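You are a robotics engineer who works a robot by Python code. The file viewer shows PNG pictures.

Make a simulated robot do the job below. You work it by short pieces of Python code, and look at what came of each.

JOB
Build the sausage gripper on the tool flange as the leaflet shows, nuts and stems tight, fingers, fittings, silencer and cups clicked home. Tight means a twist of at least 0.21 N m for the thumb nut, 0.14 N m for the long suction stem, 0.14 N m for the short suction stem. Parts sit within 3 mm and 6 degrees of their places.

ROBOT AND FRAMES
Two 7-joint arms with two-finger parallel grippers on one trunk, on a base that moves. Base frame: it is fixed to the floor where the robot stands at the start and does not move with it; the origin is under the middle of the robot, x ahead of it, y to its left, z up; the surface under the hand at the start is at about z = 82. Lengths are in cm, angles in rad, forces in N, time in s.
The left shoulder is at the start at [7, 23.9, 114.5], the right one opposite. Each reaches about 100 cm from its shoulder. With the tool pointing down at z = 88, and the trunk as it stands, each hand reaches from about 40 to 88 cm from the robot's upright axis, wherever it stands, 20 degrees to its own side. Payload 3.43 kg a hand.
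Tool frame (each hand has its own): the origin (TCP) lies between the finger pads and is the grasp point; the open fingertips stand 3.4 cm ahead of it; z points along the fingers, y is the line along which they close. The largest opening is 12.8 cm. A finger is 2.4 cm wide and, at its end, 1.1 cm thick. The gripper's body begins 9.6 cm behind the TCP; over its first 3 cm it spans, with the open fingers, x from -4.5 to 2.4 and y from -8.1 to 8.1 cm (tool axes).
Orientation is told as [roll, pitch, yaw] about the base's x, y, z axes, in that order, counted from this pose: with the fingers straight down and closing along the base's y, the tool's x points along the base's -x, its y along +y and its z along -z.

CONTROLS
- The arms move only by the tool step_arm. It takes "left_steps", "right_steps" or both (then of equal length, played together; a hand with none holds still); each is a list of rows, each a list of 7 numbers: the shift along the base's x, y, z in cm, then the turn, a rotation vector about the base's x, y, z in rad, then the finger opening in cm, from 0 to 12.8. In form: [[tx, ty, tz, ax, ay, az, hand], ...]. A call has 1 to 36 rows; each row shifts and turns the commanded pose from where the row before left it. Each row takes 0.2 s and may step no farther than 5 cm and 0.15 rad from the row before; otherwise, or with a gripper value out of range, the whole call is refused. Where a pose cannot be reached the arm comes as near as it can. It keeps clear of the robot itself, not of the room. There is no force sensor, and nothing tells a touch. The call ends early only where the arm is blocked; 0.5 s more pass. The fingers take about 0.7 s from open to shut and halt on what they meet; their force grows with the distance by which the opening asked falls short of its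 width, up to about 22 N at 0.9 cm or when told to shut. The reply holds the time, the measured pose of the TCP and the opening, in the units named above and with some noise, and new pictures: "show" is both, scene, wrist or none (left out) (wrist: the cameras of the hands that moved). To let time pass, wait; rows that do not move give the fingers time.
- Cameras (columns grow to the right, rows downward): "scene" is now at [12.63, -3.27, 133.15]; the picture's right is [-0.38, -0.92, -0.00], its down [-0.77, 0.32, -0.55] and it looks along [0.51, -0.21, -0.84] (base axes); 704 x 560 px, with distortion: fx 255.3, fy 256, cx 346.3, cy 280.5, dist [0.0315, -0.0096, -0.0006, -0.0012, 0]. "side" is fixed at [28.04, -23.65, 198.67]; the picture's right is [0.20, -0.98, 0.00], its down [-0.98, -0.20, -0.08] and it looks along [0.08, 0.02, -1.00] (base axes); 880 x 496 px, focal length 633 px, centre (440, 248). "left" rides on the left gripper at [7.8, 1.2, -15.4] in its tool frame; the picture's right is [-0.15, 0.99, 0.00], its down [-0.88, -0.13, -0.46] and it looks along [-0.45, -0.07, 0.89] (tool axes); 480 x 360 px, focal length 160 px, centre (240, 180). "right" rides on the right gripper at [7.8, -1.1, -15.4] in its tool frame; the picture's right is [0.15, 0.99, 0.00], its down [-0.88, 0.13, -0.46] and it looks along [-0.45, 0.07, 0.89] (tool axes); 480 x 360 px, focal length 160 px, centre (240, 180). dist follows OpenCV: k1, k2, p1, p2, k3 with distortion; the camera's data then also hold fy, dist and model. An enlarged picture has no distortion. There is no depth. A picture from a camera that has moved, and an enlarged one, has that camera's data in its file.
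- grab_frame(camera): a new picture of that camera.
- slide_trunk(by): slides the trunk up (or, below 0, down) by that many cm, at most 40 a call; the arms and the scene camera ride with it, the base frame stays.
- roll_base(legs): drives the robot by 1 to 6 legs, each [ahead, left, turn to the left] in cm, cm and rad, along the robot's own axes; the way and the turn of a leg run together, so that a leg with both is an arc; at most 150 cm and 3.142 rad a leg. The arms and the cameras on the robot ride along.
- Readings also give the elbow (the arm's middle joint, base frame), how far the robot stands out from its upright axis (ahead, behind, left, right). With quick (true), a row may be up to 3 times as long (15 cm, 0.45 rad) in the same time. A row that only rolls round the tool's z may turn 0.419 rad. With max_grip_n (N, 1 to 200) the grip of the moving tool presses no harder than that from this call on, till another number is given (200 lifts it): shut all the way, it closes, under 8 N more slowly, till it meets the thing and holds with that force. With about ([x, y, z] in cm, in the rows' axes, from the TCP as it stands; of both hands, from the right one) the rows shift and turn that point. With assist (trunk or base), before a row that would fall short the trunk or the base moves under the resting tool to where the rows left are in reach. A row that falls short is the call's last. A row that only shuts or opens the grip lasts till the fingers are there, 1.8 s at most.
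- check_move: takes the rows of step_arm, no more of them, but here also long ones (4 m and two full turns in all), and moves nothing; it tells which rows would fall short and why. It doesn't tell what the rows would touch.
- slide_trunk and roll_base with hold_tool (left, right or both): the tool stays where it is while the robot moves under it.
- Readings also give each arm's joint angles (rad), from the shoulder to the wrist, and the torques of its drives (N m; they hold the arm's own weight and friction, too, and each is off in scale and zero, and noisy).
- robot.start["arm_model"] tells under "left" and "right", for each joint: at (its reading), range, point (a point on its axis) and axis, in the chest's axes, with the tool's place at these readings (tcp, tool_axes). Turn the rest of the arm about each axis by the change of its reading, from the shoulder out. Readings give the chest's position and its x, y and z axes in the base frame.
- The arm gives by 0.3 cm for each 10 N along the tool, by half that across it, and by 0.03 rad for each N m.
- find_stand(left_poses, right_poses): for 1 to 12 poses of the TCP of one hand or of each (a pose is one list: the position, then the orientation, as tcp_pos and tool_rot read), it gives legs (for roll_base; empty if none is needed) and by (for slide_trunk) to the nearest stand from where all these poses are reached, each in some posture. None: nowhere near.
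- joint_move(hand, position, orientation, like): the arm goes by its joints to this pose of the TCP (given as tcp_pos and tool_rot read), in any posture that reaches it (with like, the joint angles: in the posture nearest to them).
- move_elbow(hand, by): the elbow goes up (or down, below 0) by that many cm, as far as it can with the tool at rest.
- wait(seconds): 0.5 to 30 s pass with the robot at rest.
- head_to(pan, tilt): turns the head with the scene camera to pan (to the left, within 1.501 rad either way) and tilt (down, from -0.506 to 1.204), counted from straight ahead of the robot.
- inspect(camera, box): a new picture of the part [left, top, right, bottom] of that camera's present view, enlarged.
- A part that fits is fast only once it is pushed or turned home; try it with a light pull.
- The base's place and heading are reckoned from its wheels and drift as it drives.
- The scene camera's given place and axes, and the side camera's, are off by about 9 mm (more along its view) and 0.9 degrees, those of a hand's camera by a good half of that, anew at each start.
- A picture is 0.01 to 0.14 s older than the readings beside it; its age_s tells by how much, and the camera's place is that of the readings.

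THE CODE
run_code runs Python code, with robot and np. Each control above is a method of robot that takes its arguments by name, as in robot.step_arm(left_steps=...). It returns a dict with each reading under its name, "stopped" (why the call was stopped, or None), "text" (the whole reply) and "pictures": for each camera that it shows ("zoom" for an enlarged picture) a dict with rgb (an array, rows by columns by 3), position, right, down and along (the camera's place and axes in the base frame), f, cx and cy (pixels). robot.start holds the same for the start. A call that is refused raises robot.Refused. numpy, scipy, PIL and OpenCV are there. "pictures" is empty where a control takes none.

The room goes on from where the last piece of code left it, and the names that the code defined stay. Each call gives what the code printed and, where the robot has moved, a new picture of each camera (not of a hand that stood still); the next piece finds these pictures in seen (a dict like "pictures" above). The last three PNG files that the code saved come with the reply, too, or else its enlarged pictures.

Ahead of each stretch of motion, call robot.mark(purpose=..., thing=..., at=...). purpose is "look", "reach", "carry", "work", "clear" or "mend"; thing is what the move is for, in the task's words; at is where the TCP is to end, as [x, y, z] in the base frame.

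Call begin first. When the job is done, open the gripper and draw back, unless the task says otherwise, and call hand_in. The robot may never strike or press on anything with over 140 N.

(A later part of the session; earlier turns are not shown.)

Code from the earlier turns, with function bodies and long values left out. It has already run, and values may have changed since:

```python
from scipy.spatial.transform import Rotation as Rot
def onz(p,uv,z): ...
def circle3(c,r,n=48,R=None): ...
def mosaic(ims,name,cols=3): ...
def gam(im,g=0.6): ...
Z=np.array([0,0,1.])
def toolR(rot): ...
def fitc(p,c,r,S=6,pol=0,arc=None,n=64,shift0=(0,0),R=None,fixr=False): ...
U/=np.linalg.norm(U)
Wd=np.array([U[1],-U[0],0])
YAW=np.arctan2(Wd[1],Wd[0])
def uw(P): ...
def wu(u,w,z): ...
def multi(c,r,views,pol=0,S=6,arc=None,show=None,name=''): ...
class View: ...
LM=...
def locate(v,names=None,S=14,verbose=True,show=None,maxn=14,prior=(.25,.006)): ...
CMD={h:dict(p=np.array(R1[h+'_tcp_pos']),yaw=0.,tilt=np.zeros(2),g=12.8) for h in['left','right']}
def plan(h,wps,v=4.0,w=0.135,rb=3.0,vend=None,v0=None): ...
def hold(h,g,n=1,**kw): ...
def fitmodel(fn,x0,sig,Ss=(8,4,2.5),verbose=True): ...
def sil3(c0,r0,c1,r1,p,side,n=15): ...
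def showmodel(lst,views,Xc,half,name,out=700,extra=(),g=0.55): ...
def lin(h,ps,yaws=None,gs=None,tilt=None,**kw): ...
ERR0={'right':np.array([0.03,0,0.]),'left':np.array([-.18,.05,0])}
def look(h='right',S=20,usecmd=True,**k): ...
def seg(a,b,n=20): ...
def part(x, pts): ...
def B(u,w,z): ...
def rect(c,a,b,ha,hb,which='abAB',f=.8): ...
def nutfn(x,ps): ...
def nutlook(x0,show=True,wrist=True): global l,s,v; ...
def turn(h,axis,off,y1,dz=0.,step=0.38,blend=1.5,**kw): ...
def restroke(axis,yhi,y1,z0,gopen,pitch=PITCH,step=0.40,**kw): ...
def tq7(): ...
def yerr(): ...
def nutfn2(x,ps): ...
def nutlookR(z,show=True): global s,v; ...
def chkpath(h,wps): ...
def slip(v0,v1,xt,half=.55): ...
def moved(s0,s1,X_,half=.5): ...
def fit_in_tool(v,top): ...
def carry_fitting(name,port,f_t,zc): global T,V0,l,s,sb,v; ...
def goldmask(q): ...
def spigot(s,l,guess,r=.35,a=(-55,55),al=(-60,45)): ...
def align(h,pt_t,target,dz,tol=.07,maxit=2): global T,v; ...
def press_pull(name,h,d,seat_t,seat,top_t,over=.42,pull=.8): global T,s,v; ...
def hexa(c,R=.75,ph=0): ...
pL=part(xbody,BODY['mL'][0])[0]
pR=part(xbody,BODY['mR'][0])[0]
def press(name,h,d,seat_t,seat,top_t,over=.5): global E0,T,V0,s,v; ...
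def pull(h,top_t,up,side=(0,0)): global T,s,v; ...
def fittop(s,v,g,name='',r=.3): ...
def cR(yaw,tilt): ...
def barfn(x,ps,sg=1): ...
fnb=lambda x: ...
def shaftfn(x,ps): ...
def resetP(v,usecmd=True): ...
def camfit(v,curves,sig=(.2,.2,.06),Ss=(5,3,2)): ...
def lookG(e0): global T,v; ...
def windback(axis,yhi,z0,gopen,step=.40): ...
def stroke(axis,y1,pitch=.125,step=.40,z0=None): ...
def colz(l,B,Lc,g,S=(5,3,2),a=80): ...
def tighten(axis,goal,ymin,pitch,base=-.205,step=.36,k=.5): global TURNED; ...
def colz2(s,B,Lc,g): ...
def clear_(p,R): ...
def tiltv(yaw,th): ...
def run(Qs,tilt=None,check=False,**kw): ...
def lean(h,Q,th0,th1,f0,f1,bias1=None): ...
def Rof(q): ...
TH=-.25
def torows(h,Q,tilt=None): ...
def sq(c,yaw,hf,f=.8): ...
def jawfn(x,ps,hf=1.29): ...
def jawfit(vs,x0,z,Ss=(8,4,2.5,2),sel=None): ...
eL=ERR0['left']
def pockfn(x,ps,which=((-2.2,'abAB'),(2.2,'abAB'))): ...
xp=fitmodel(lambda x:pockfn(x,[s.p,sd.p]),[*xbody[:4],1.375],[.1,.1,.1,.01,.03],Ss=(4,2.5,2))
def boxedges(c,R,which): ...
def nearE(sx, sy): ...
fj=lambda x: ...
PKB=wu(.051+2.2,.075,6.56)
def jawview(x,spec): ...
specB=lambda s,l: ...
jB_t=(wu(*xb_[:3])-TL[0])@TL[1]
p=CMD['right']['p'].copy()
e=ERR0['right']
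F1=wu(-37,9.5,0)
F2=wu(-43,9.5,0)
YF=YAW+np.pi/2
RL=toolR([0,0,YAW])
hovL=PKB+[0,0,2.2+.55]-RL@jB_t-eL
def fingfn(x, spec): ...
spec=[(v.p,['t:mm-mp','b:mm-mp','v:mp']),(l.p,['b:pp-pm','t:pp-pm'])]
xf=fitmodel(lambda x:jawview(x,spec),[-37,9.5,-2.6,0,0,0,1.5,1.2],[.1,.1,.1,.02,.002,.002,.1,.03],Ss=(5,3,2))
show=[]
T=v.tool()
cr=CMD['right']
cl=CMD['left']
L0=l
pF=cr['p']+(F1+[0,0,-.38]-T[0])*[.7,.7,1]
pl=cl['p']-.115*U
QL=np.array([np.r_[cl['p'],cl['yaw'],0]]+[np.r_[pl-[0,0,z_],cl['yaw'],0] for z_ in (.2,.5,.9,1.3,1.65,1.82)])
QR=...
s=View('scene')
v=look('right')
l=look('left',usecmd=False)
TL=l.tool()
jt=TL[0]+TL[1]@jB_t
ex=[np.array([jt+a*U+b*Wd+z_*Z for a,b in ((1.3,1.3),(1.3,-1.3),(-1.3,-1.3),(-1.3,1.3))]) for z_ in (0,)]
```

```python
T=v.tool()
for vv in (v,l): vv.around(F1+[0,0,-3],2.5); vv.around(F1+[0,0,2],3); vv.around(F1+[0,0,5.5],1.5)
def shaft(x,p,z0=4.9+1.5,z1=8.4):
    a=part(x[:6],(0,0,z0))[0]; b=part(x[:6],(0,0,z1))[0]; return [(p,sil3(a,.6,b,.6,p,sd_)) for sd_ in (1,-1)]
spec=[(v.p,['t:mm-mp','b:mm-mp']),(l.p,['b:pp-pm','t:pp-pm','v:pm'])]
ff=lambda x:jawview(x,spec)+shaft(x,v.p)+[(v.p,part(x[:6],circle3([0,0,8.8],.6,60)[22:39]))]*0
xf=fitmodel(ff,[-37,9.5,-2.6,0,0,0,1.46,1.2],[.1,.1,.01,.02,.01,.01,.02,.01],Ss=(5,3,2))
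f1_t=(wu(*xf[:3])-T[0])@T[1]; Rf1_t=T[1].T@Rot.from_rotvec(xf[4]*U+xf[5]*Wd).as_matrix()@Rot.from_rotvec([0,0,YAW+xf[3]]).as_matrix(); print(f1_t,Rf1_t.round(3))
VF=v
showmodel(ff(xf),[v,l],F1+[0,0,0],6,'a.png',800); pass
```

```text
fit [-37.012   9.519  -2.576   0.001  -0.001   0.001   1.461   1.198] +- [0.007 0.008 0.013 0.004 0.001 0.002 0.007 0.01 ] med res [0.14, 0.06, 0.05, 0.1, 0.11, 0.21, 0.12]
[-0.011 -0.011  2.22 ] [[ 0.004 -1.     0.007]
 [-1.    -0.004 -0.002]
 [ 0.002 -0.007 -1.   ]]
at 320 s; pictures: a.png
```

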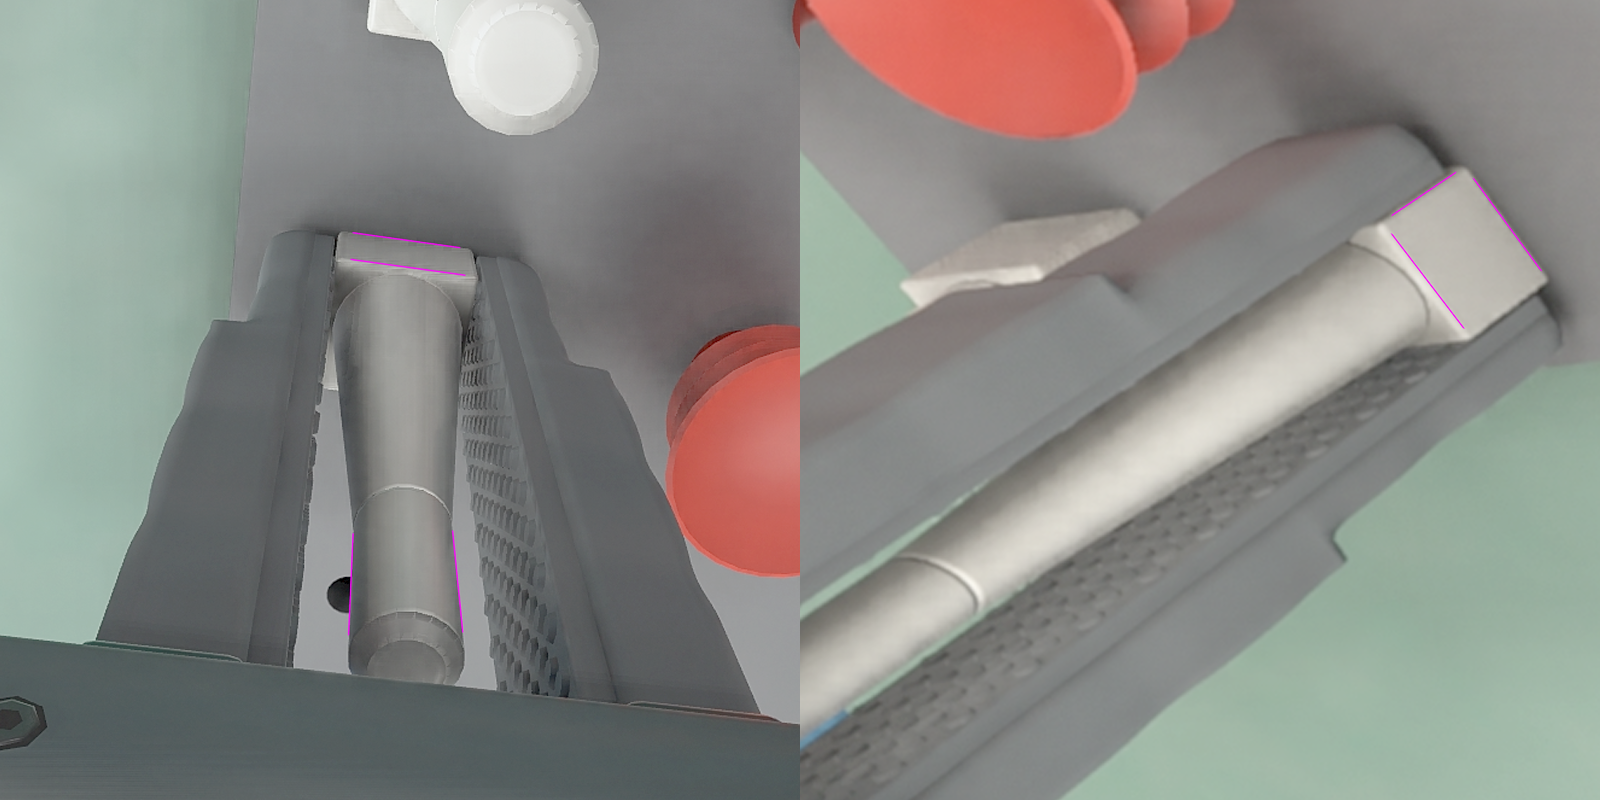

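```python
pl=CMD['left']['p'].copy(); p=CMD['right']['p'].copy(); e=ERR0['right']
JTB=wu(2.22,.055,7.8); JTA=wu(-2.165,.01,7.8)
robot.mark(purpose='clear',thing='left jaw',at=[float(a) for a in pl+[0,0,6]])
hold('left',3.1)
CB=np.array(LM['capB'][0]); CA=np.array(LM['capA'][0]); print(CB,CA)
QL=plan('left',[(pl+[0,0,2.5],None,3.1),(pl+[0,0,6.4]+.5*U,None,3.4),(wu(19,-3,17)-eL,None,3.6),(CB+[0,-1,9.5]-eL,None,3.6),(CB+[0,0,4.2]-eL,None,3.6)],rb=[.5,1.6,5,3],v0=1.0)
RF=toolR([0,0,YF]); hov=JTB+[0,0,1.0+.55+1.5]-RF@f1_t-e
QR=plan('right',[(p+[0,0,3.0],None,None),(wu(-30,8,14.6)-e,None,None),(hov+[0,0,1.6]-1.5*U,None,None),(hov,None,None)],rb=[1,6,1.5],v0=.8,v=3.6)
print(len(QR),len(QL),[round(float(np.linalg.norm(QR[min(i,len(QR)-1),:2]-QL[min(i,len(QL)-1),:2]))) for i in range(24)])
robot.mark(purpose='carry',thing='first finger (the left hand reaches for a cap)',at=[float(a) for a in hov])
run({'right':QR,'left':QL},{'right':(-.003,0.002),'left':(.0,-.002)})
s=View('scene'); locate(s); v=look('right'); l=look('left'); T=v.tool()
ft=T[0]+T[1]@f1_t; print('finger base bottom off',uw(ft)-uw(JTB)-[0,0,1.5])
sqr=lambda c,hf:np.array([c+a*U+b*Wd for a,b in ((hf,hf),(hf,-hf),(-hf,-hf),(-hf,hf))])
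mosaic(showmodel([],[s,v],JTB+[0,0,1.5],3.5,None,640,extra=[sqr(ft,1.2),sqr(ft-[0,0,1.46],1.2),sqr(JTB,1.3)])+showmodel([],[l],CB,4,None,640,extra=[circle3(CB,.68)]),'a.png')
```

```text
left t 320.4 rows 1 cmd [ 34.237 -24.388  97.552  -0.158   3.1  ] read-cmd [-0.347  0.248  0.078] rot [0.001, 0.002, -0.16] grip 3.09 
  q [1.782, -0.016, -1.609, 1.735, -1.374, 1.496, -1.56] tq [22.39, 1.06, 10.41, -1.14, -0.04, -0.05, 0.04] chest [-12.22, -10.36, 114.34]
[29.198 10.107 84.809] [49.351 21.025 84.81 ]
18 16 [40, 40, 40, 41, 43, 45, 46, 46, 46, 46, 45, 45, 43, 41, 39, 37, 35, 35, 35, 35, 35, 35, 35, 35]
right t 325.1 rows 17 cmd [ 33.904 -24.258 100.5     1.412   0.   ] read-cmd [-0.164  0.068  0.06 ] rot [-0.003, 0.006, 1.418] grip 2.37 
  q [1.806, 0.651, -1.548, 2.192, 1.813, -1.6, 0.127] tq [20.92, -1.95, 6.36, -3.15, 0.2, -0.22, -0.28] chest [-12.32, -10.18, 114.38]
left t 325.1 rows 17 cmd [29.418 10.057 88.989 -0.158  3.6  ] read-cmd [-0.258  0.253  0.171] rot [-0.002, 0.0, -0.16] grip 3.62 
  q [1.627, 0.853, -1.689, 2.407, -1.607, 1.492, -1.749] tq [16.94, -2.13, 8.56, 0.69, -0.13, 0.07, 0.07] chest [-12.32, -10.18, 114.38]
scene loc [-0.047  0.008  0.007] [ 0.138  0.367 -0.352] capB:0.5 cupB:0.5 cupS:0.6 rh1:0.1 rh2:0.2 nutL:0.3 nutR:0.4 rhG:0.1
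right too few landmarks ['rim']
right TCP [ 33.934 -24.258 100.5  ] uw [ 2.209  0.044 13.07 ] err [0.03 0.   0.  ] tilt/yaw err [-3.     6.     5.674]
left too few landmarks ['capB']
left TCP [29.198 10.107 89.009] uw [ 35.396 -10.056   1.579] err [-0.22  0.05  0.02] tilt/yaw err [-2.     0.    -1.529]
finger base bottom off [-0.013  0.007  1.55 ]
at 325 s; pictures: scene, right, left, side, a.png
```

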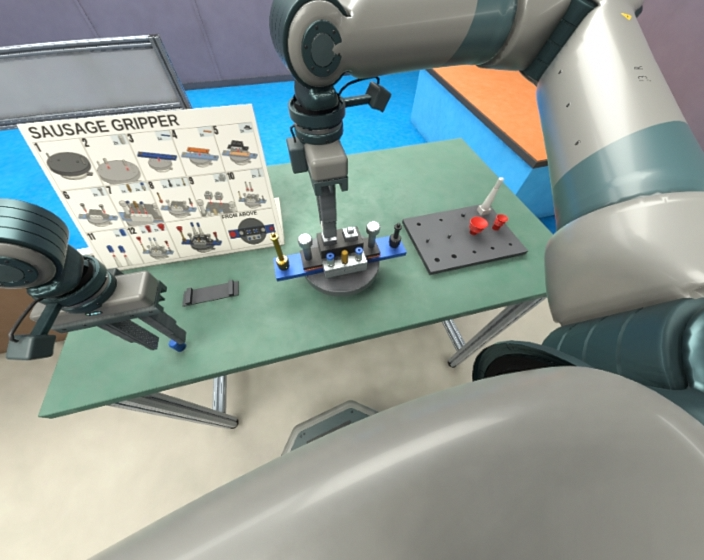

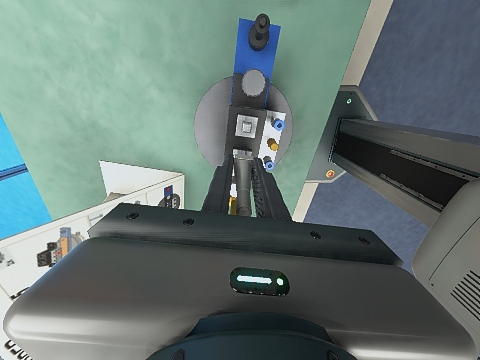

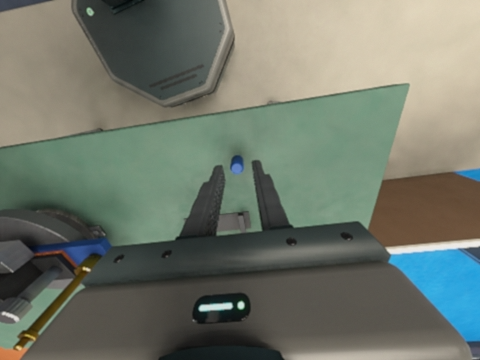

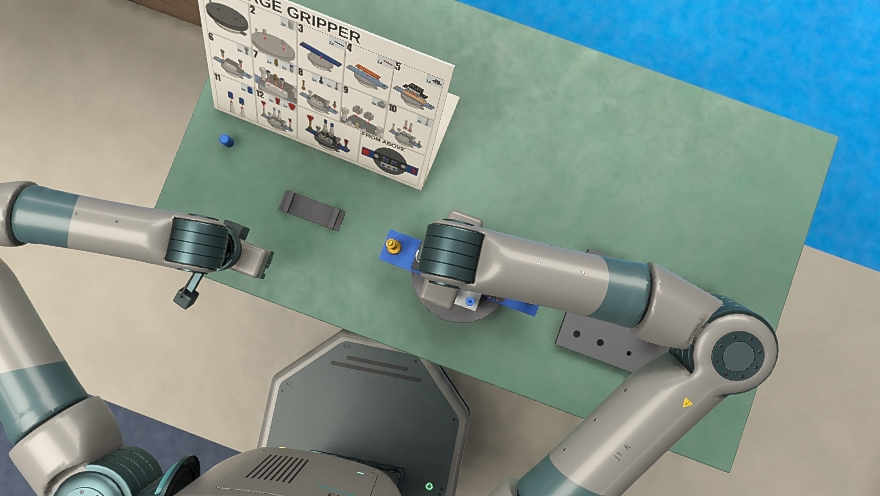

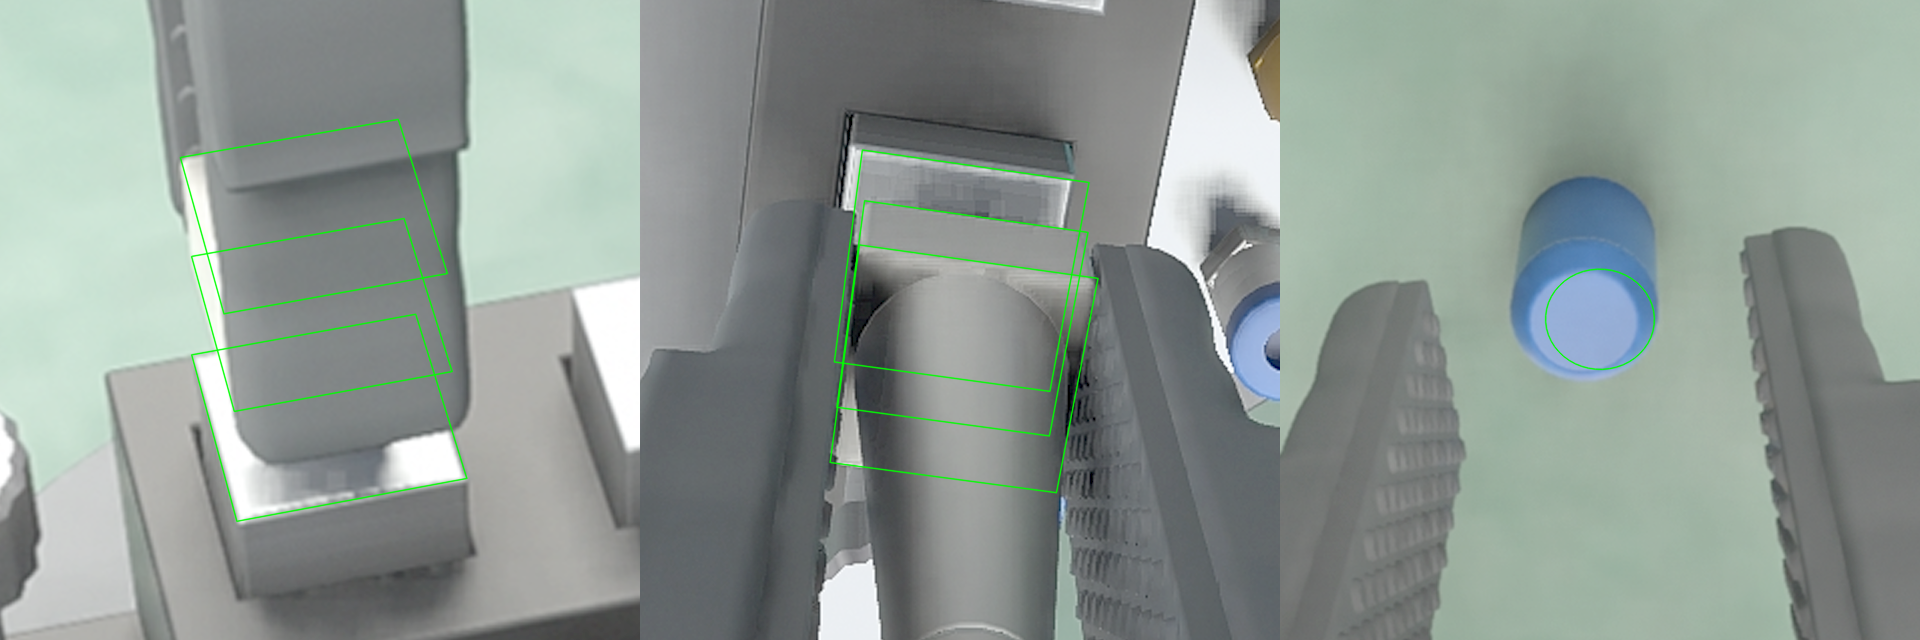

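```python
for nm,g in (('ftL',pL+[0,0,2.826]),('ftR',pR+[0,0,2.826])):
    g=wu(*{'ftL':(2.945,-4.328,6.994),'ftR':(-2.862,-4.32,6.994)}[nm]); LM[nm]=(g,.285,1,.7)
s.around(JTB,4); s.around(JTA,3); v.around(JTB,3); v.around(JTA,3)
v=look('right'); T=v.tool()
spec=[(s.p,['t:pm-mm','t:pp-pm:(.5,.9)','v:pm:(.05,.5)','v:mm:(.05,.5)'])]
xjb=fitmodel(lambda x:jawview(x,spec),[*uw(JTB),0,0,0,2.05,1.3],[.1,.1,.005,.01,.002,.002,.01,.005],Ss=(4,3,2))
ft=T[0]+T[1]@f1_t; print('finger base bottom off',uw(ft)-uw(JTB)-[0,0,1.5])
f=fitc(l.p,CB,.68,S=16,pol=-1); cB=np.array(onz(l.p,f['uv'],CB[2])).reshape(3); print('cap seen at',uw(cB)-uw(CB),f['r'],f['q'])
showmodel(jawview(xjb,spec),[s,v],JTB+[0,0,.5]-2*U,5,'a.png',800,extra=[sqr(ft-[0,0,1.46],1.2),sqr(JTB,1.3),sqr(JTA,1.3)]); pass
```

```text
right loc [ 0.103  0.089 -0.074] [-0.018  1.715  2.33 ] rim:0.0 ftL:0.1 ftR:0.0
right TCP [ 33.8   -24.208 100.606] uw [ 2.237 -0.096 13.176] err [-0.104  0.05   0.106] tilt/yaw err [-0.446  6.331  4.372]
fit [ 2.227 -0.002  7.8    0.032  0.    -0.001  2.05   1.283] +- [0.008 0.013 0.005 0.008 0.002 0.002 0.01  0.004] med res [0.52, 0.22, 0.29, 0.21]
finger base bottom off [ 0.014 -0.139  1.656]
cap seen at [-0.204 -0.008  0.   ] 0.672806006829626 1.0
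at 325 s; pictures: a.png
```

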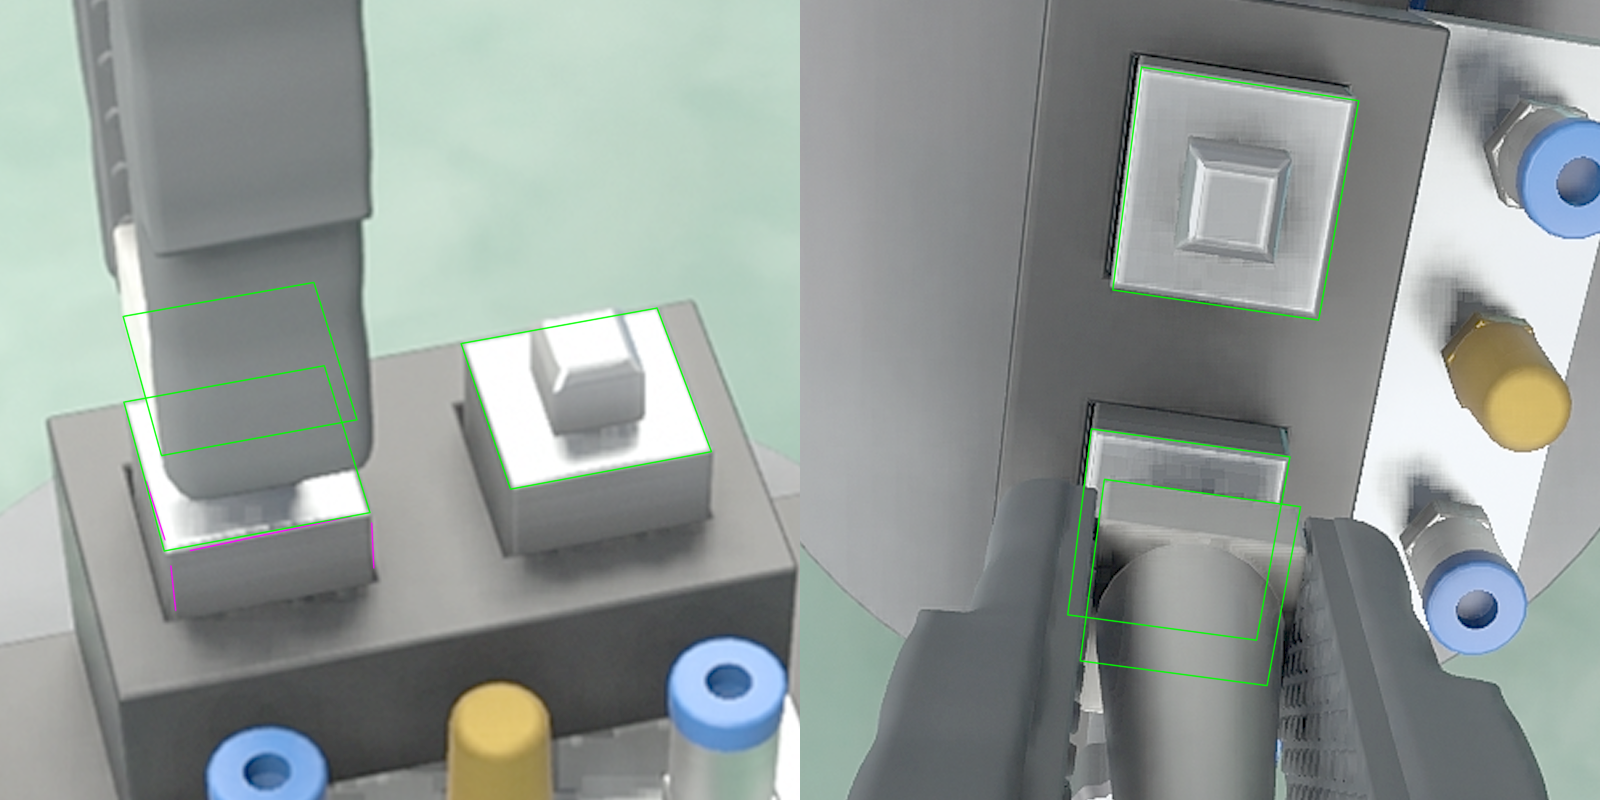

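```python
cl=CMD['left']; pC=cl['p']-.17*U; pC[2]=85.66
robot.mark(purpose='reach',thing='first cap',at=[float(a) for a in pC])
run({'left':np.array([np.r_[cl['p'],cl['yaw'],3.6]]+[np.r_[pC+[0,0,z_],cl['yaw'],g_] for z_,g_ in ((2.5,3.4),(1.5,3.2),(.6,3.0),(.12,2.8),(0,2.6))])})
hold('left',0)
LM.pop('capB')
l=View('left'); resetP(l,False); TL=l.tool(); l.around(CB,2)
f=fitc(l.p,CB,.68,S=16,pol=-1); cB=np.array(onz(l.p,f['uv'],CB[2])).reshape(3); cap_t=(cB-TL[0])@TL[1]; print('cap top in tool',cap_t,f['r'],f['q']); LC=l
WAITL=wu(24,0,22.5)-eL
QL=plan('left',[(pC+[0,0,4],None,None),(pC+[4,-6,19],None,None),(WAITL,None,None)],rb=[2,8],v0=1.0)
cr=CMD['right']; n=len(QL); a=np.clip((np.arange(n)-(n-5))/4,0,1)
QR=np.array([np.r_[cr['p']+t*(.12*Wd-[0,0,.35]),cr['yaw'],0] for t in a])
robot.mark(purpose='carry',thing='first cap and first finger',at=[float(a) for a in WAITL])
run({'left':QL,'right':QR},{'right':(-.003,-.001)})
s=View('scene'); locate(s); v=look('right'); l=look('left'); T=v.tool(); LEFTP=l.P
ft=T[0]+T[1]@f1_t; print('finger base bottom off',uw(ft)-uw(JTB)-[0,0,1.5])
showmodel([],[s,l,v],JTB+[0,0,1.2],3.2,'a.png',640,extra=[sqr(ft,1.2),sqr(ft-[0,0,1.46],1.2),sqr(JTB,1.3)]); pass
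```

```text
left t 326.8 rows 5 cmd [29.391  9.889 85.66  -0.158  2.6  ] read-cmd [-0.231  0.091  0.21 ] rot [-0.001, 0.003, -0.161] grip 2.61 
  q [1.559, 0.841, -1.719, 2.393, -1.693, 1.47, -1.744] tq [17.83, -1.43, 8.67, 1.82, 0.0, 0.07, 0.07] chest [-12.32, -10.17, 114.38]
left t 327.4 rows 1 cmd [29.391  9.889 85.66  -0.158  0.   ] read-cmd [-0.231  0.131  0.2  ] rot [-0.002, 0.003, -0.161] grip 1.81 
  q [1.557, 0.843, -1.719, 2.393, -1.693, 1.468, -1.745] tq [16.31, -0.85, 7.61, 1.19, -0.03, 0.2, -0.02] chest [-12.33, -10.18, 114.39]
cap top in tool [ 0.019 -0.002  1.051] 0.6737635956339214 0.921875
left t 330.3 rows 11 cmd [ 37.549  -2.783 109.911  -0.158   0.   ] read-cmd [-0.009 -0.057  0.129] rot [-0.001, -0.001, -0.159] grip 1.81 
  q [1.936, 0.471, -1.489, 1.922, -1.182, 1.682, -1.815] tq [21.78, -2.06, 9.67, -1.96, -0.17, -0.06, 0.03] chest [-12.28, -10.23, 114.38]
right t 330.3 rows 11 cmd [ 34.023 -24.277 100.15    1.412   0.   ] read-cmd [0.077 0.127 0.01 ] rot [-0.003, 0.006, 1.418] grip 2.37 
  q [1.798, 0.651, -1.553, 2.187, 1.801, -1.599, 0.12] tq [20.32, -2.08, 6.35, -3.17, 0.1, -0.26, -0.23] chest [-12.28, -10.23, 114.38]
scene loc [-0.023  0.004  0.004] [ 0.044  0.2   -0.402] capA:0.2 cupB:0.6 cupS:0.7 rh1:0.2 rh2:0.2 nutL:0.1 nutR:0.2 rhG:0.1 ftL:0.2 ftR:0.1
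right loc [-0.077 -0.044  0.009] [-0.132  1.326  1.897] rim:0.1 ftL:0.2 ftR:0.1
right TCP [ 34.105 -24.311 100.124] uw [ 2.183  0.221 12.693] err [ 0.082 -0.034 -0.026] tilt/yaw err [-0.967  6.145  4.583]
left loc [0.065 0.278 0.077] [ 2.995 -2.101  0.036] capA:0.3 rh1:0.1 rh2:0.1 nutL:0.4 ftL:0.2 ftR:0.3
left TCP [ 37.562  -2.777 109.966] uw [23.993  0.237 22.535] err [0.013 0.006 0.055] tilt/yaw err [-2.404  2.224 -1.539]
finger base bottom off [-0.039  0.179  1.174]
at 330 s; pictures: scene, right, left, side, a.png
```

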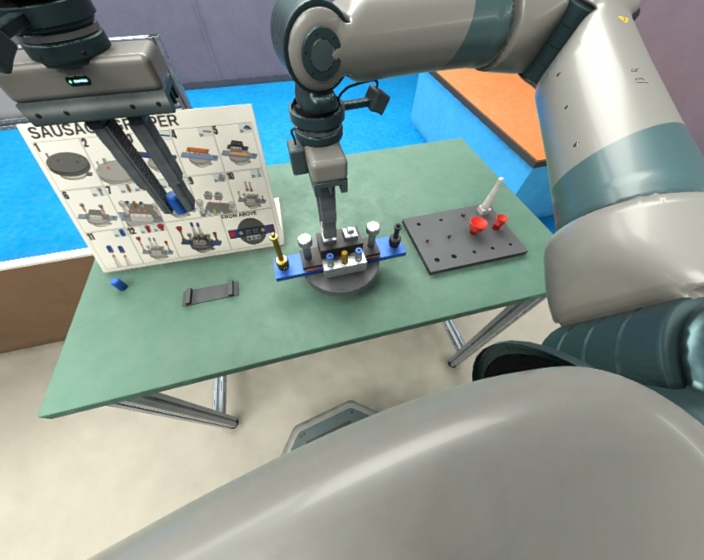

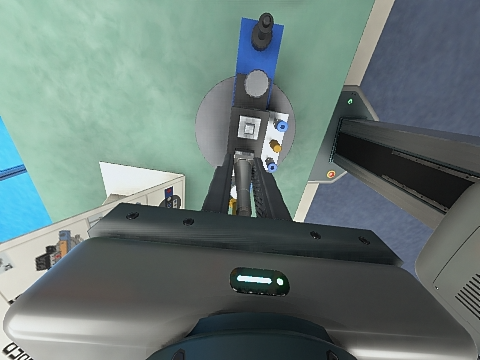

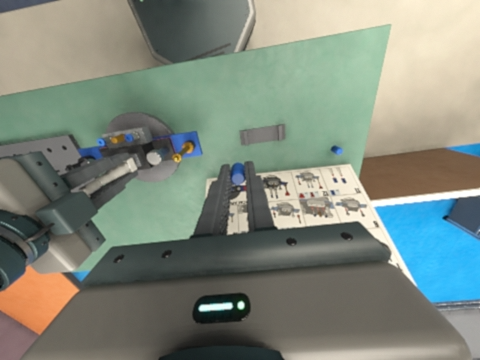

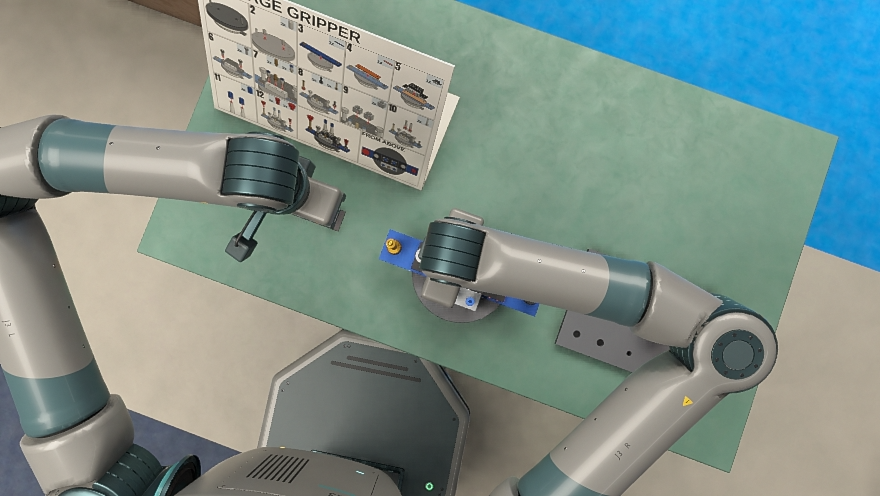

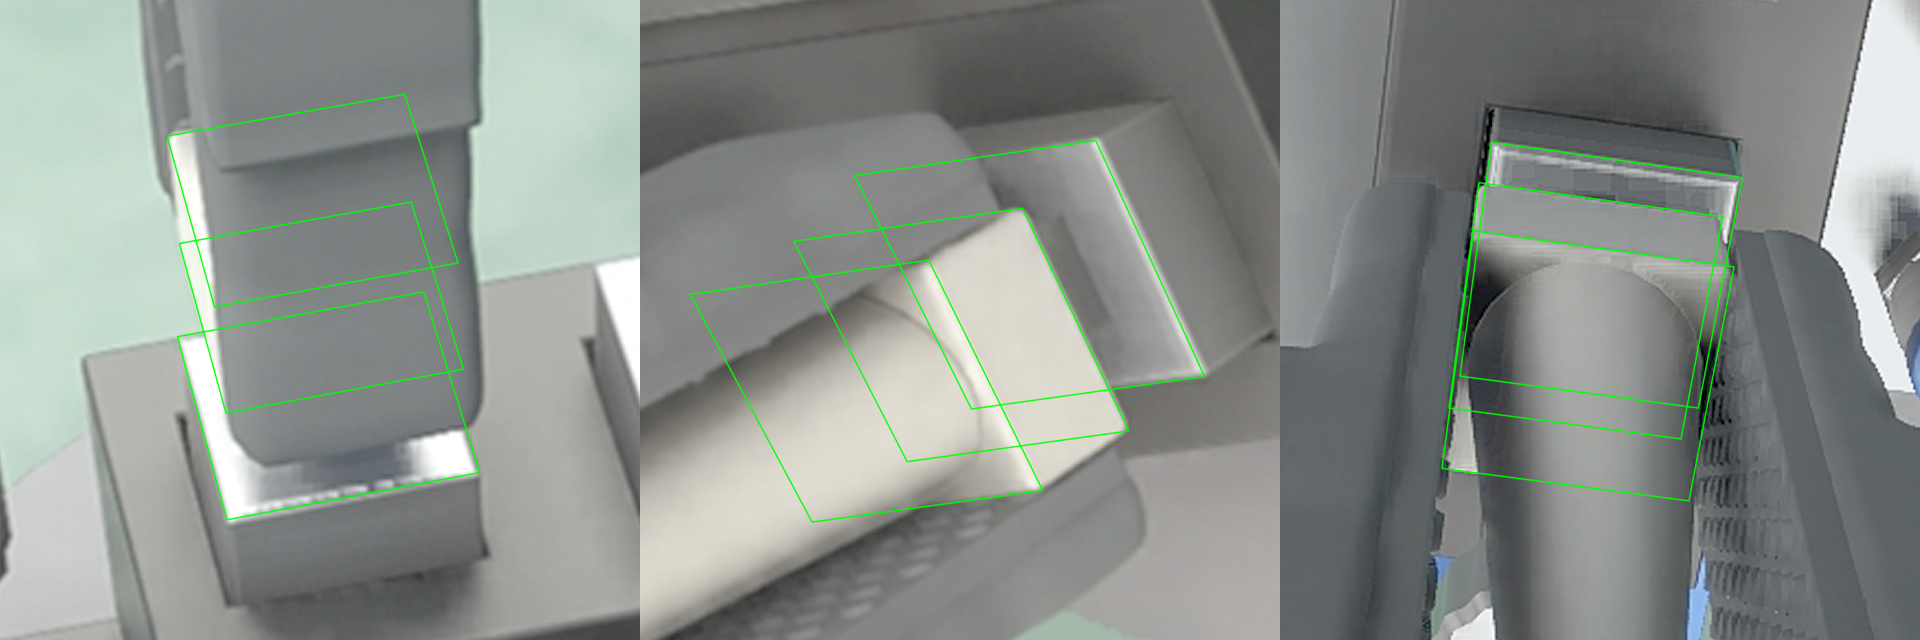

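```python
seat_t=f1_t+[0,0,1.5]; top_t=f1_t+np.array([.9,0,0.])
l.around(JTB+[0,0,1],3); L0=l
off=press('first finger onto the left jaw','right',-.06*Wd+.02*U,seat_t,JTB,top_t,over=.62)
l=look('left',verbose=False)
ft=T[0]+T[1]@f1_t
showmodel([],[s,l,v],JTB+[0,0,.6],2.8,'a.png',640,extra=[sqr(ft,1.2),sqr(JTB,1.3)]); pass
```

```text
right t 331.9 rows 7 cmd [ 33.967 -24.248  98.357   1.412   0.   ] read-cmd [0.063 0.048 0.673] rot [-0.006, 0.005, 1.415] grip 2.37 
  q [1.775, 0.651, -1.564, 2.196, 1.773, -1.588, 0.127] tq [13.44, -3.64, 0.95, -2.17, -0.08, 0.22, -0.25] chest [-12.47, -10.32, 114.39]
right TCP [ 33.983 -24.266  98.968] uw [ 2.208  0.094 11.537] err [ 0.016 -0.019  0.611] tilt/yaw err [-3.064  5.859  3.373]
PRESSED: seat off [-0.022  0.061  0.017] push 0.64 cm slip (array([0., 0.]), 0.9636974334716797)
left TCP [ 37.461  -2.764 109.996] uw [23.99   0.135 22.565] err [-0.088  0.019  0.085] tilt/yaw err [-2.877  0.867 -1.907]
at 332 s; pictures: scene, right, side, a.png
```

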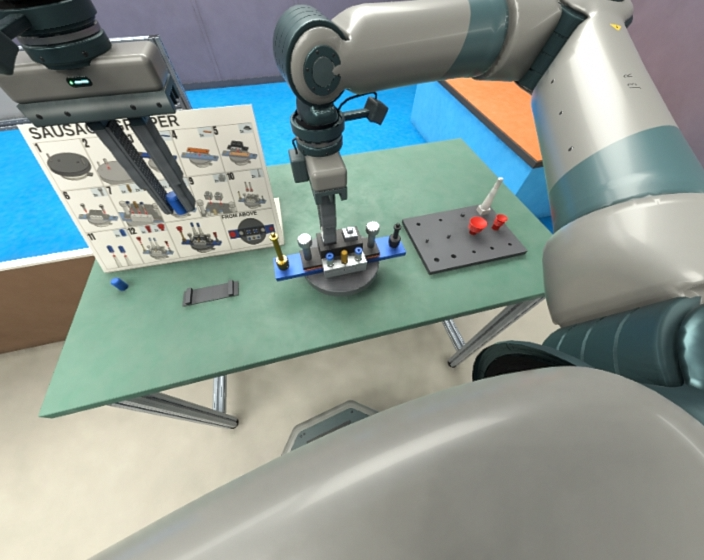

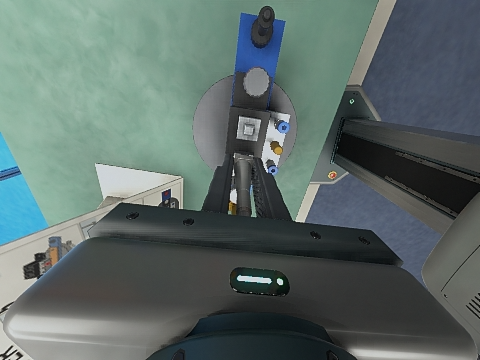

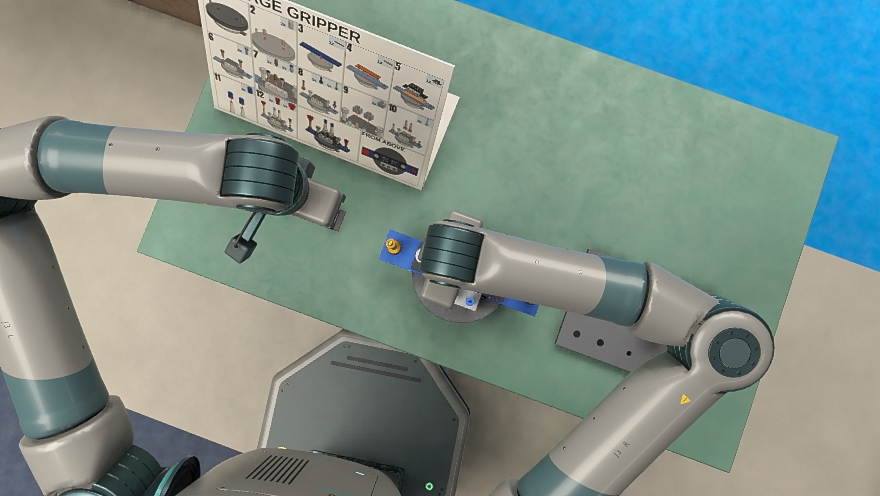

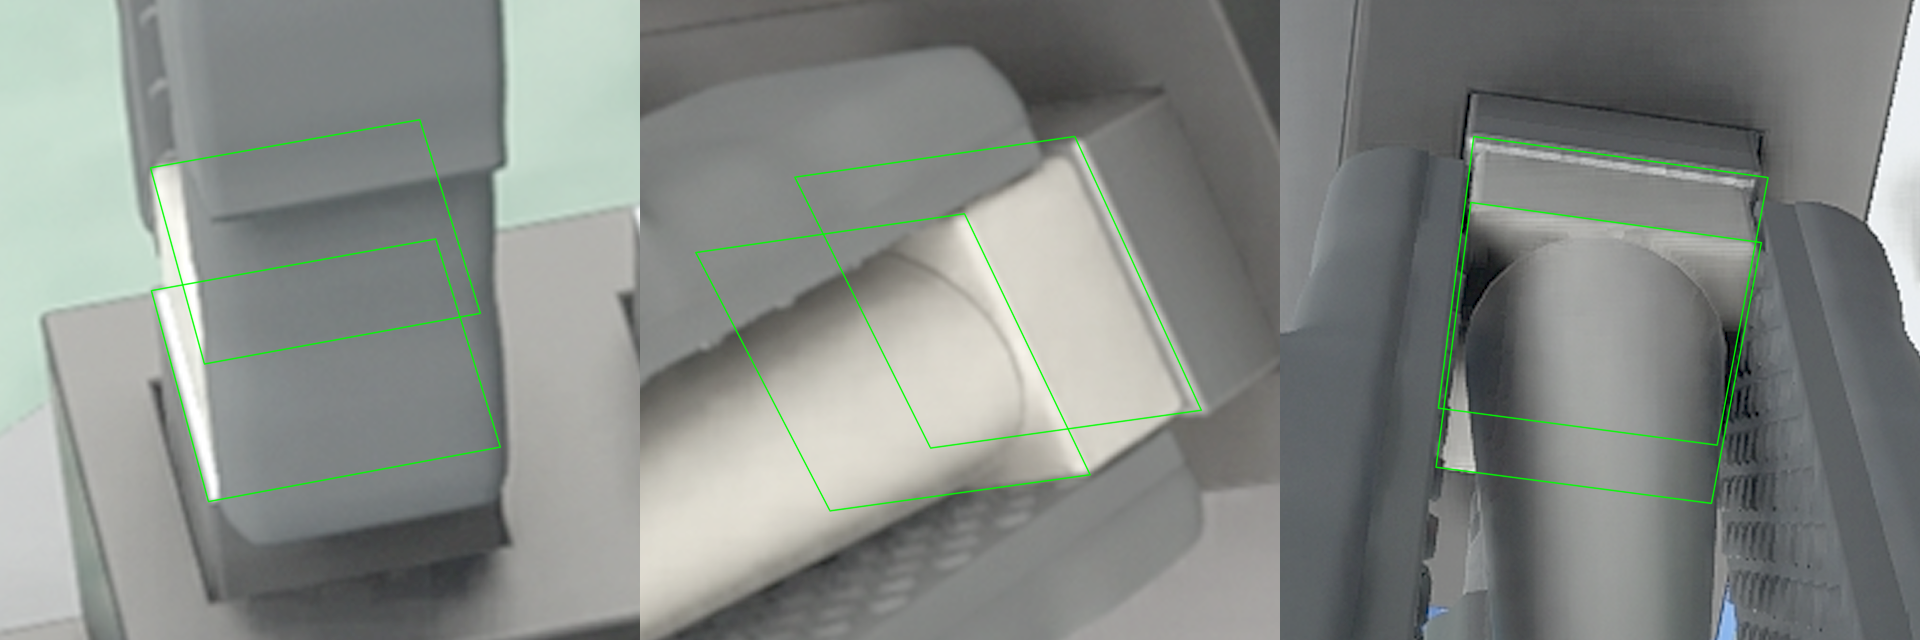

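```python
L1=l; l.around(JTB+[0,0,.5],3)
robot.mark(purpose='work',thing='first finger: light test pull',at=[float(a) for a in CMD['right']['p']+[0,0,.8]])
pull('right',top_t,v.err[2]+0.17,(0,0))
l=look('left',verbose=False); ft=T[0]+T[1]@f1_t; print('seat off',uw(ft)-uw(JTB)-[0,0,1.5])
mosaic(showmodel([],[L1,l,v],JTB+[0,0,.6],2.8,None,640),'a.png')
```

```text
right t 332.5 rows 2 cmd [ 33.967 -24.248  99.138   1.412   0.   ] read-cmd [ 0.073  0.038 -0.098] rot [-0.001, 0.005, 1.418] grip 2.37 
  q [1.777, 0.653, -1.56, 2.197, 1.778, -1.588, 0.127] tq [19.52, -1.74, 5.25, -2.63, -0.16, -0.4, -0.19] chest [-12.36, -10.15, 114.19]
right TCP [ 34.005 -24.257  98.982] uw [ 2.221  0.114 11.551] err [ 0.038 -0.009 -0.156] tilt/yaw err [0.595 6.891 4.335]
PULLED: TCP rose [0.022 0.009 0.014] slip (array([0., 0.]), 0.9980792999267578) part moved in head view (array([-0.012, -0.024]), 0.994)
left TCP [ 37.553  -2.77  109.92 ] uw [23.999  0.227 22.489] err [0.004 0.013 0.009] tilt/yaw err [-3.038  1.836 -1.844]
seat off [-0.003  0.068  0.032]
at 332 s; pictures: scene, side, a.png
```

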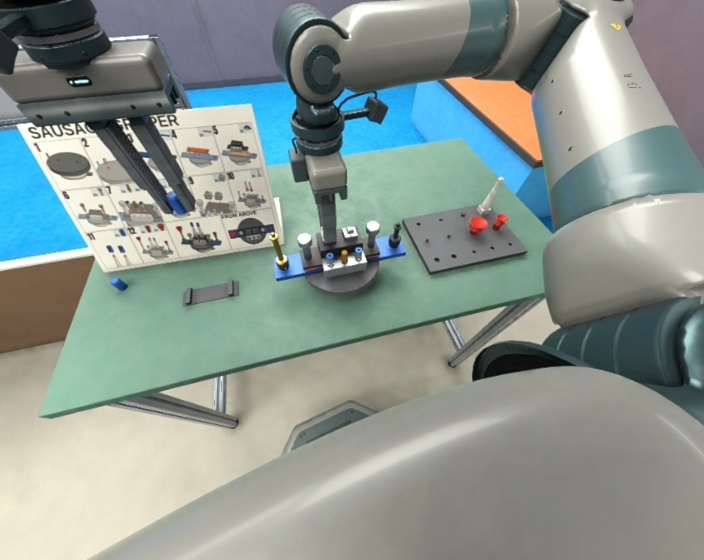

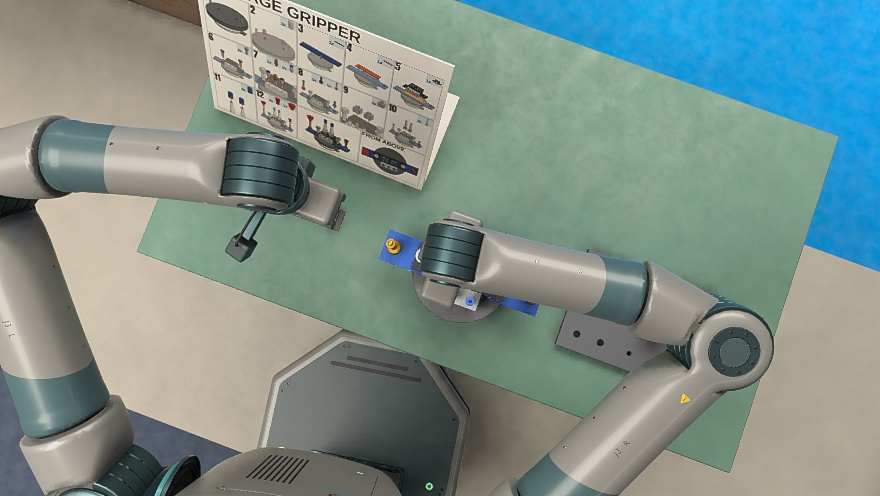

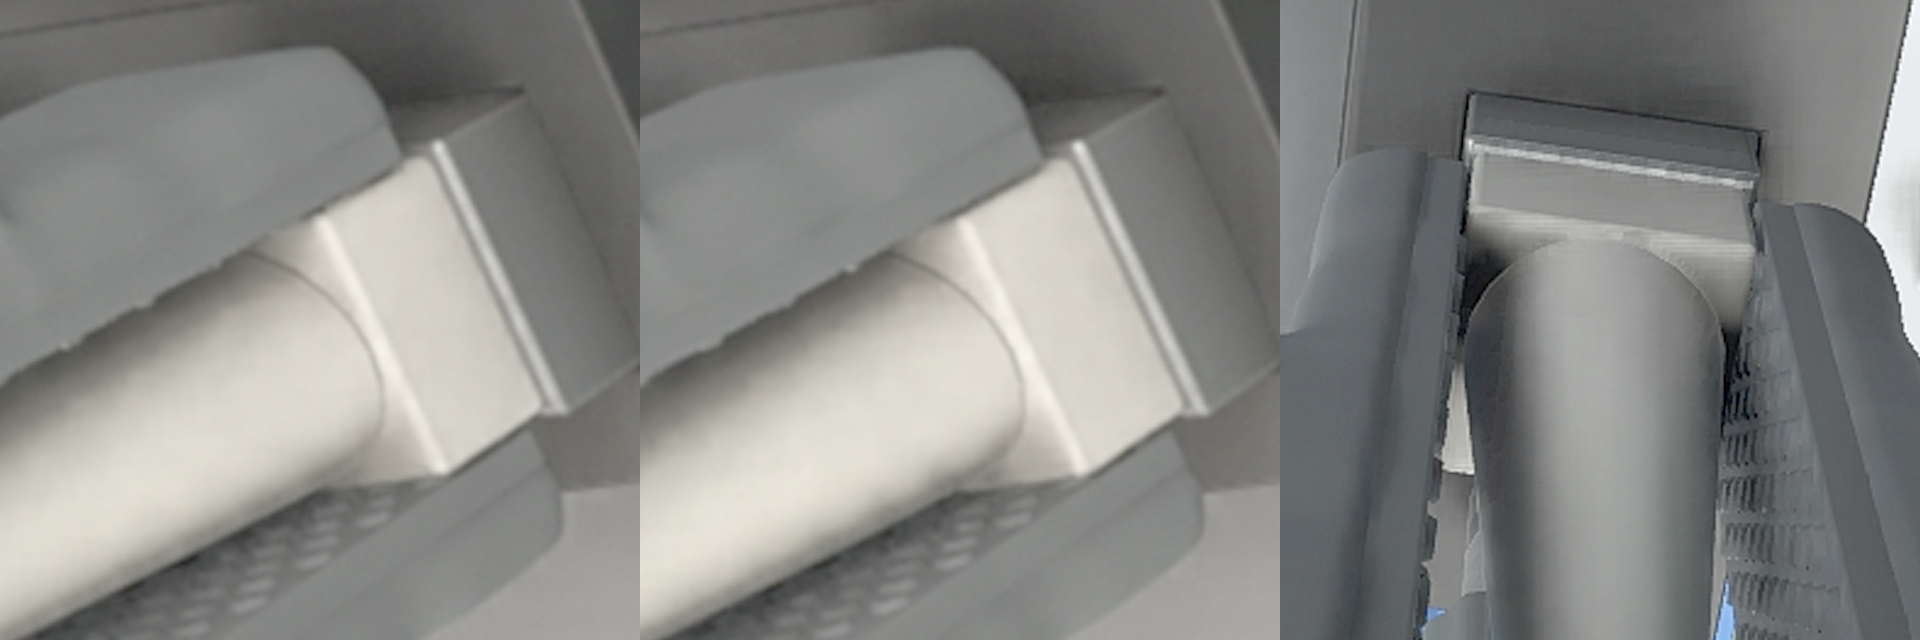

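```python
L2=l; S1=s; T1=T; s.around(JTB+[0,0,.5],3)
lin('right',[CMD['right']['p']+[0,0,.14]])
v=look('right',usecmd=False,verbose=False); T=v.tool(); s=View('scene'); locate(s,verbose=False)
l=look('left',verbose=False); ft=T[0]+T[1]@f1_t; print('seat off',uw(ft)-uw(JTB)-[0,0,1.5])
print('jaw edge moved',moved(L2,l,JTB+1.3*U-1.3*Wd,.3),'finger base top moved',moved(L2,l,JTB+1.2*U+[0,0,1.5],.5))
mosaic(showmodel([],[L2,l,v],JTB+[0,0,.6],2.8,None,640),'a.png')
```

```text
right t 332.9 rows 1 cmd [ 33.967 -24.248  99.278   1.412   0.   ] read-cmd [ 0.073  0.018 -0.228] rot [-0.001, 0.003, 1.418] grip 2.37 
  q [1.777, 0.654, -1.56, 2.199, 1.777, -1.588, 0.129] tq [21.14, -1.09, 6.52, -2.6, 0.23, -0.66, -0.28] chest [-12.32, -10.14, 114.2]
right TCP [ 33.995 -24.282  98.99 ] uw [ 2.194  0.109 11.559] err [ 0.029 -0.035 -0.287] tilt/yaw err [-0.084  4.252  4.647]
left TCP [ 37.548  -2.75  109.965] uw [24.018  0.219 22.534] err [-0.001  0.033  0.054] tilt/yaw err [-3.124  1.668 -1.753]
seat off [-0.024  0.064  0.04 ]
jaw edge moved (array([-0.024,  0.006]), 0.995) finger base top moved (array([-0.03,  0.  ]), 0.975)
at 333 s; pictures: scene, side, a.png
```

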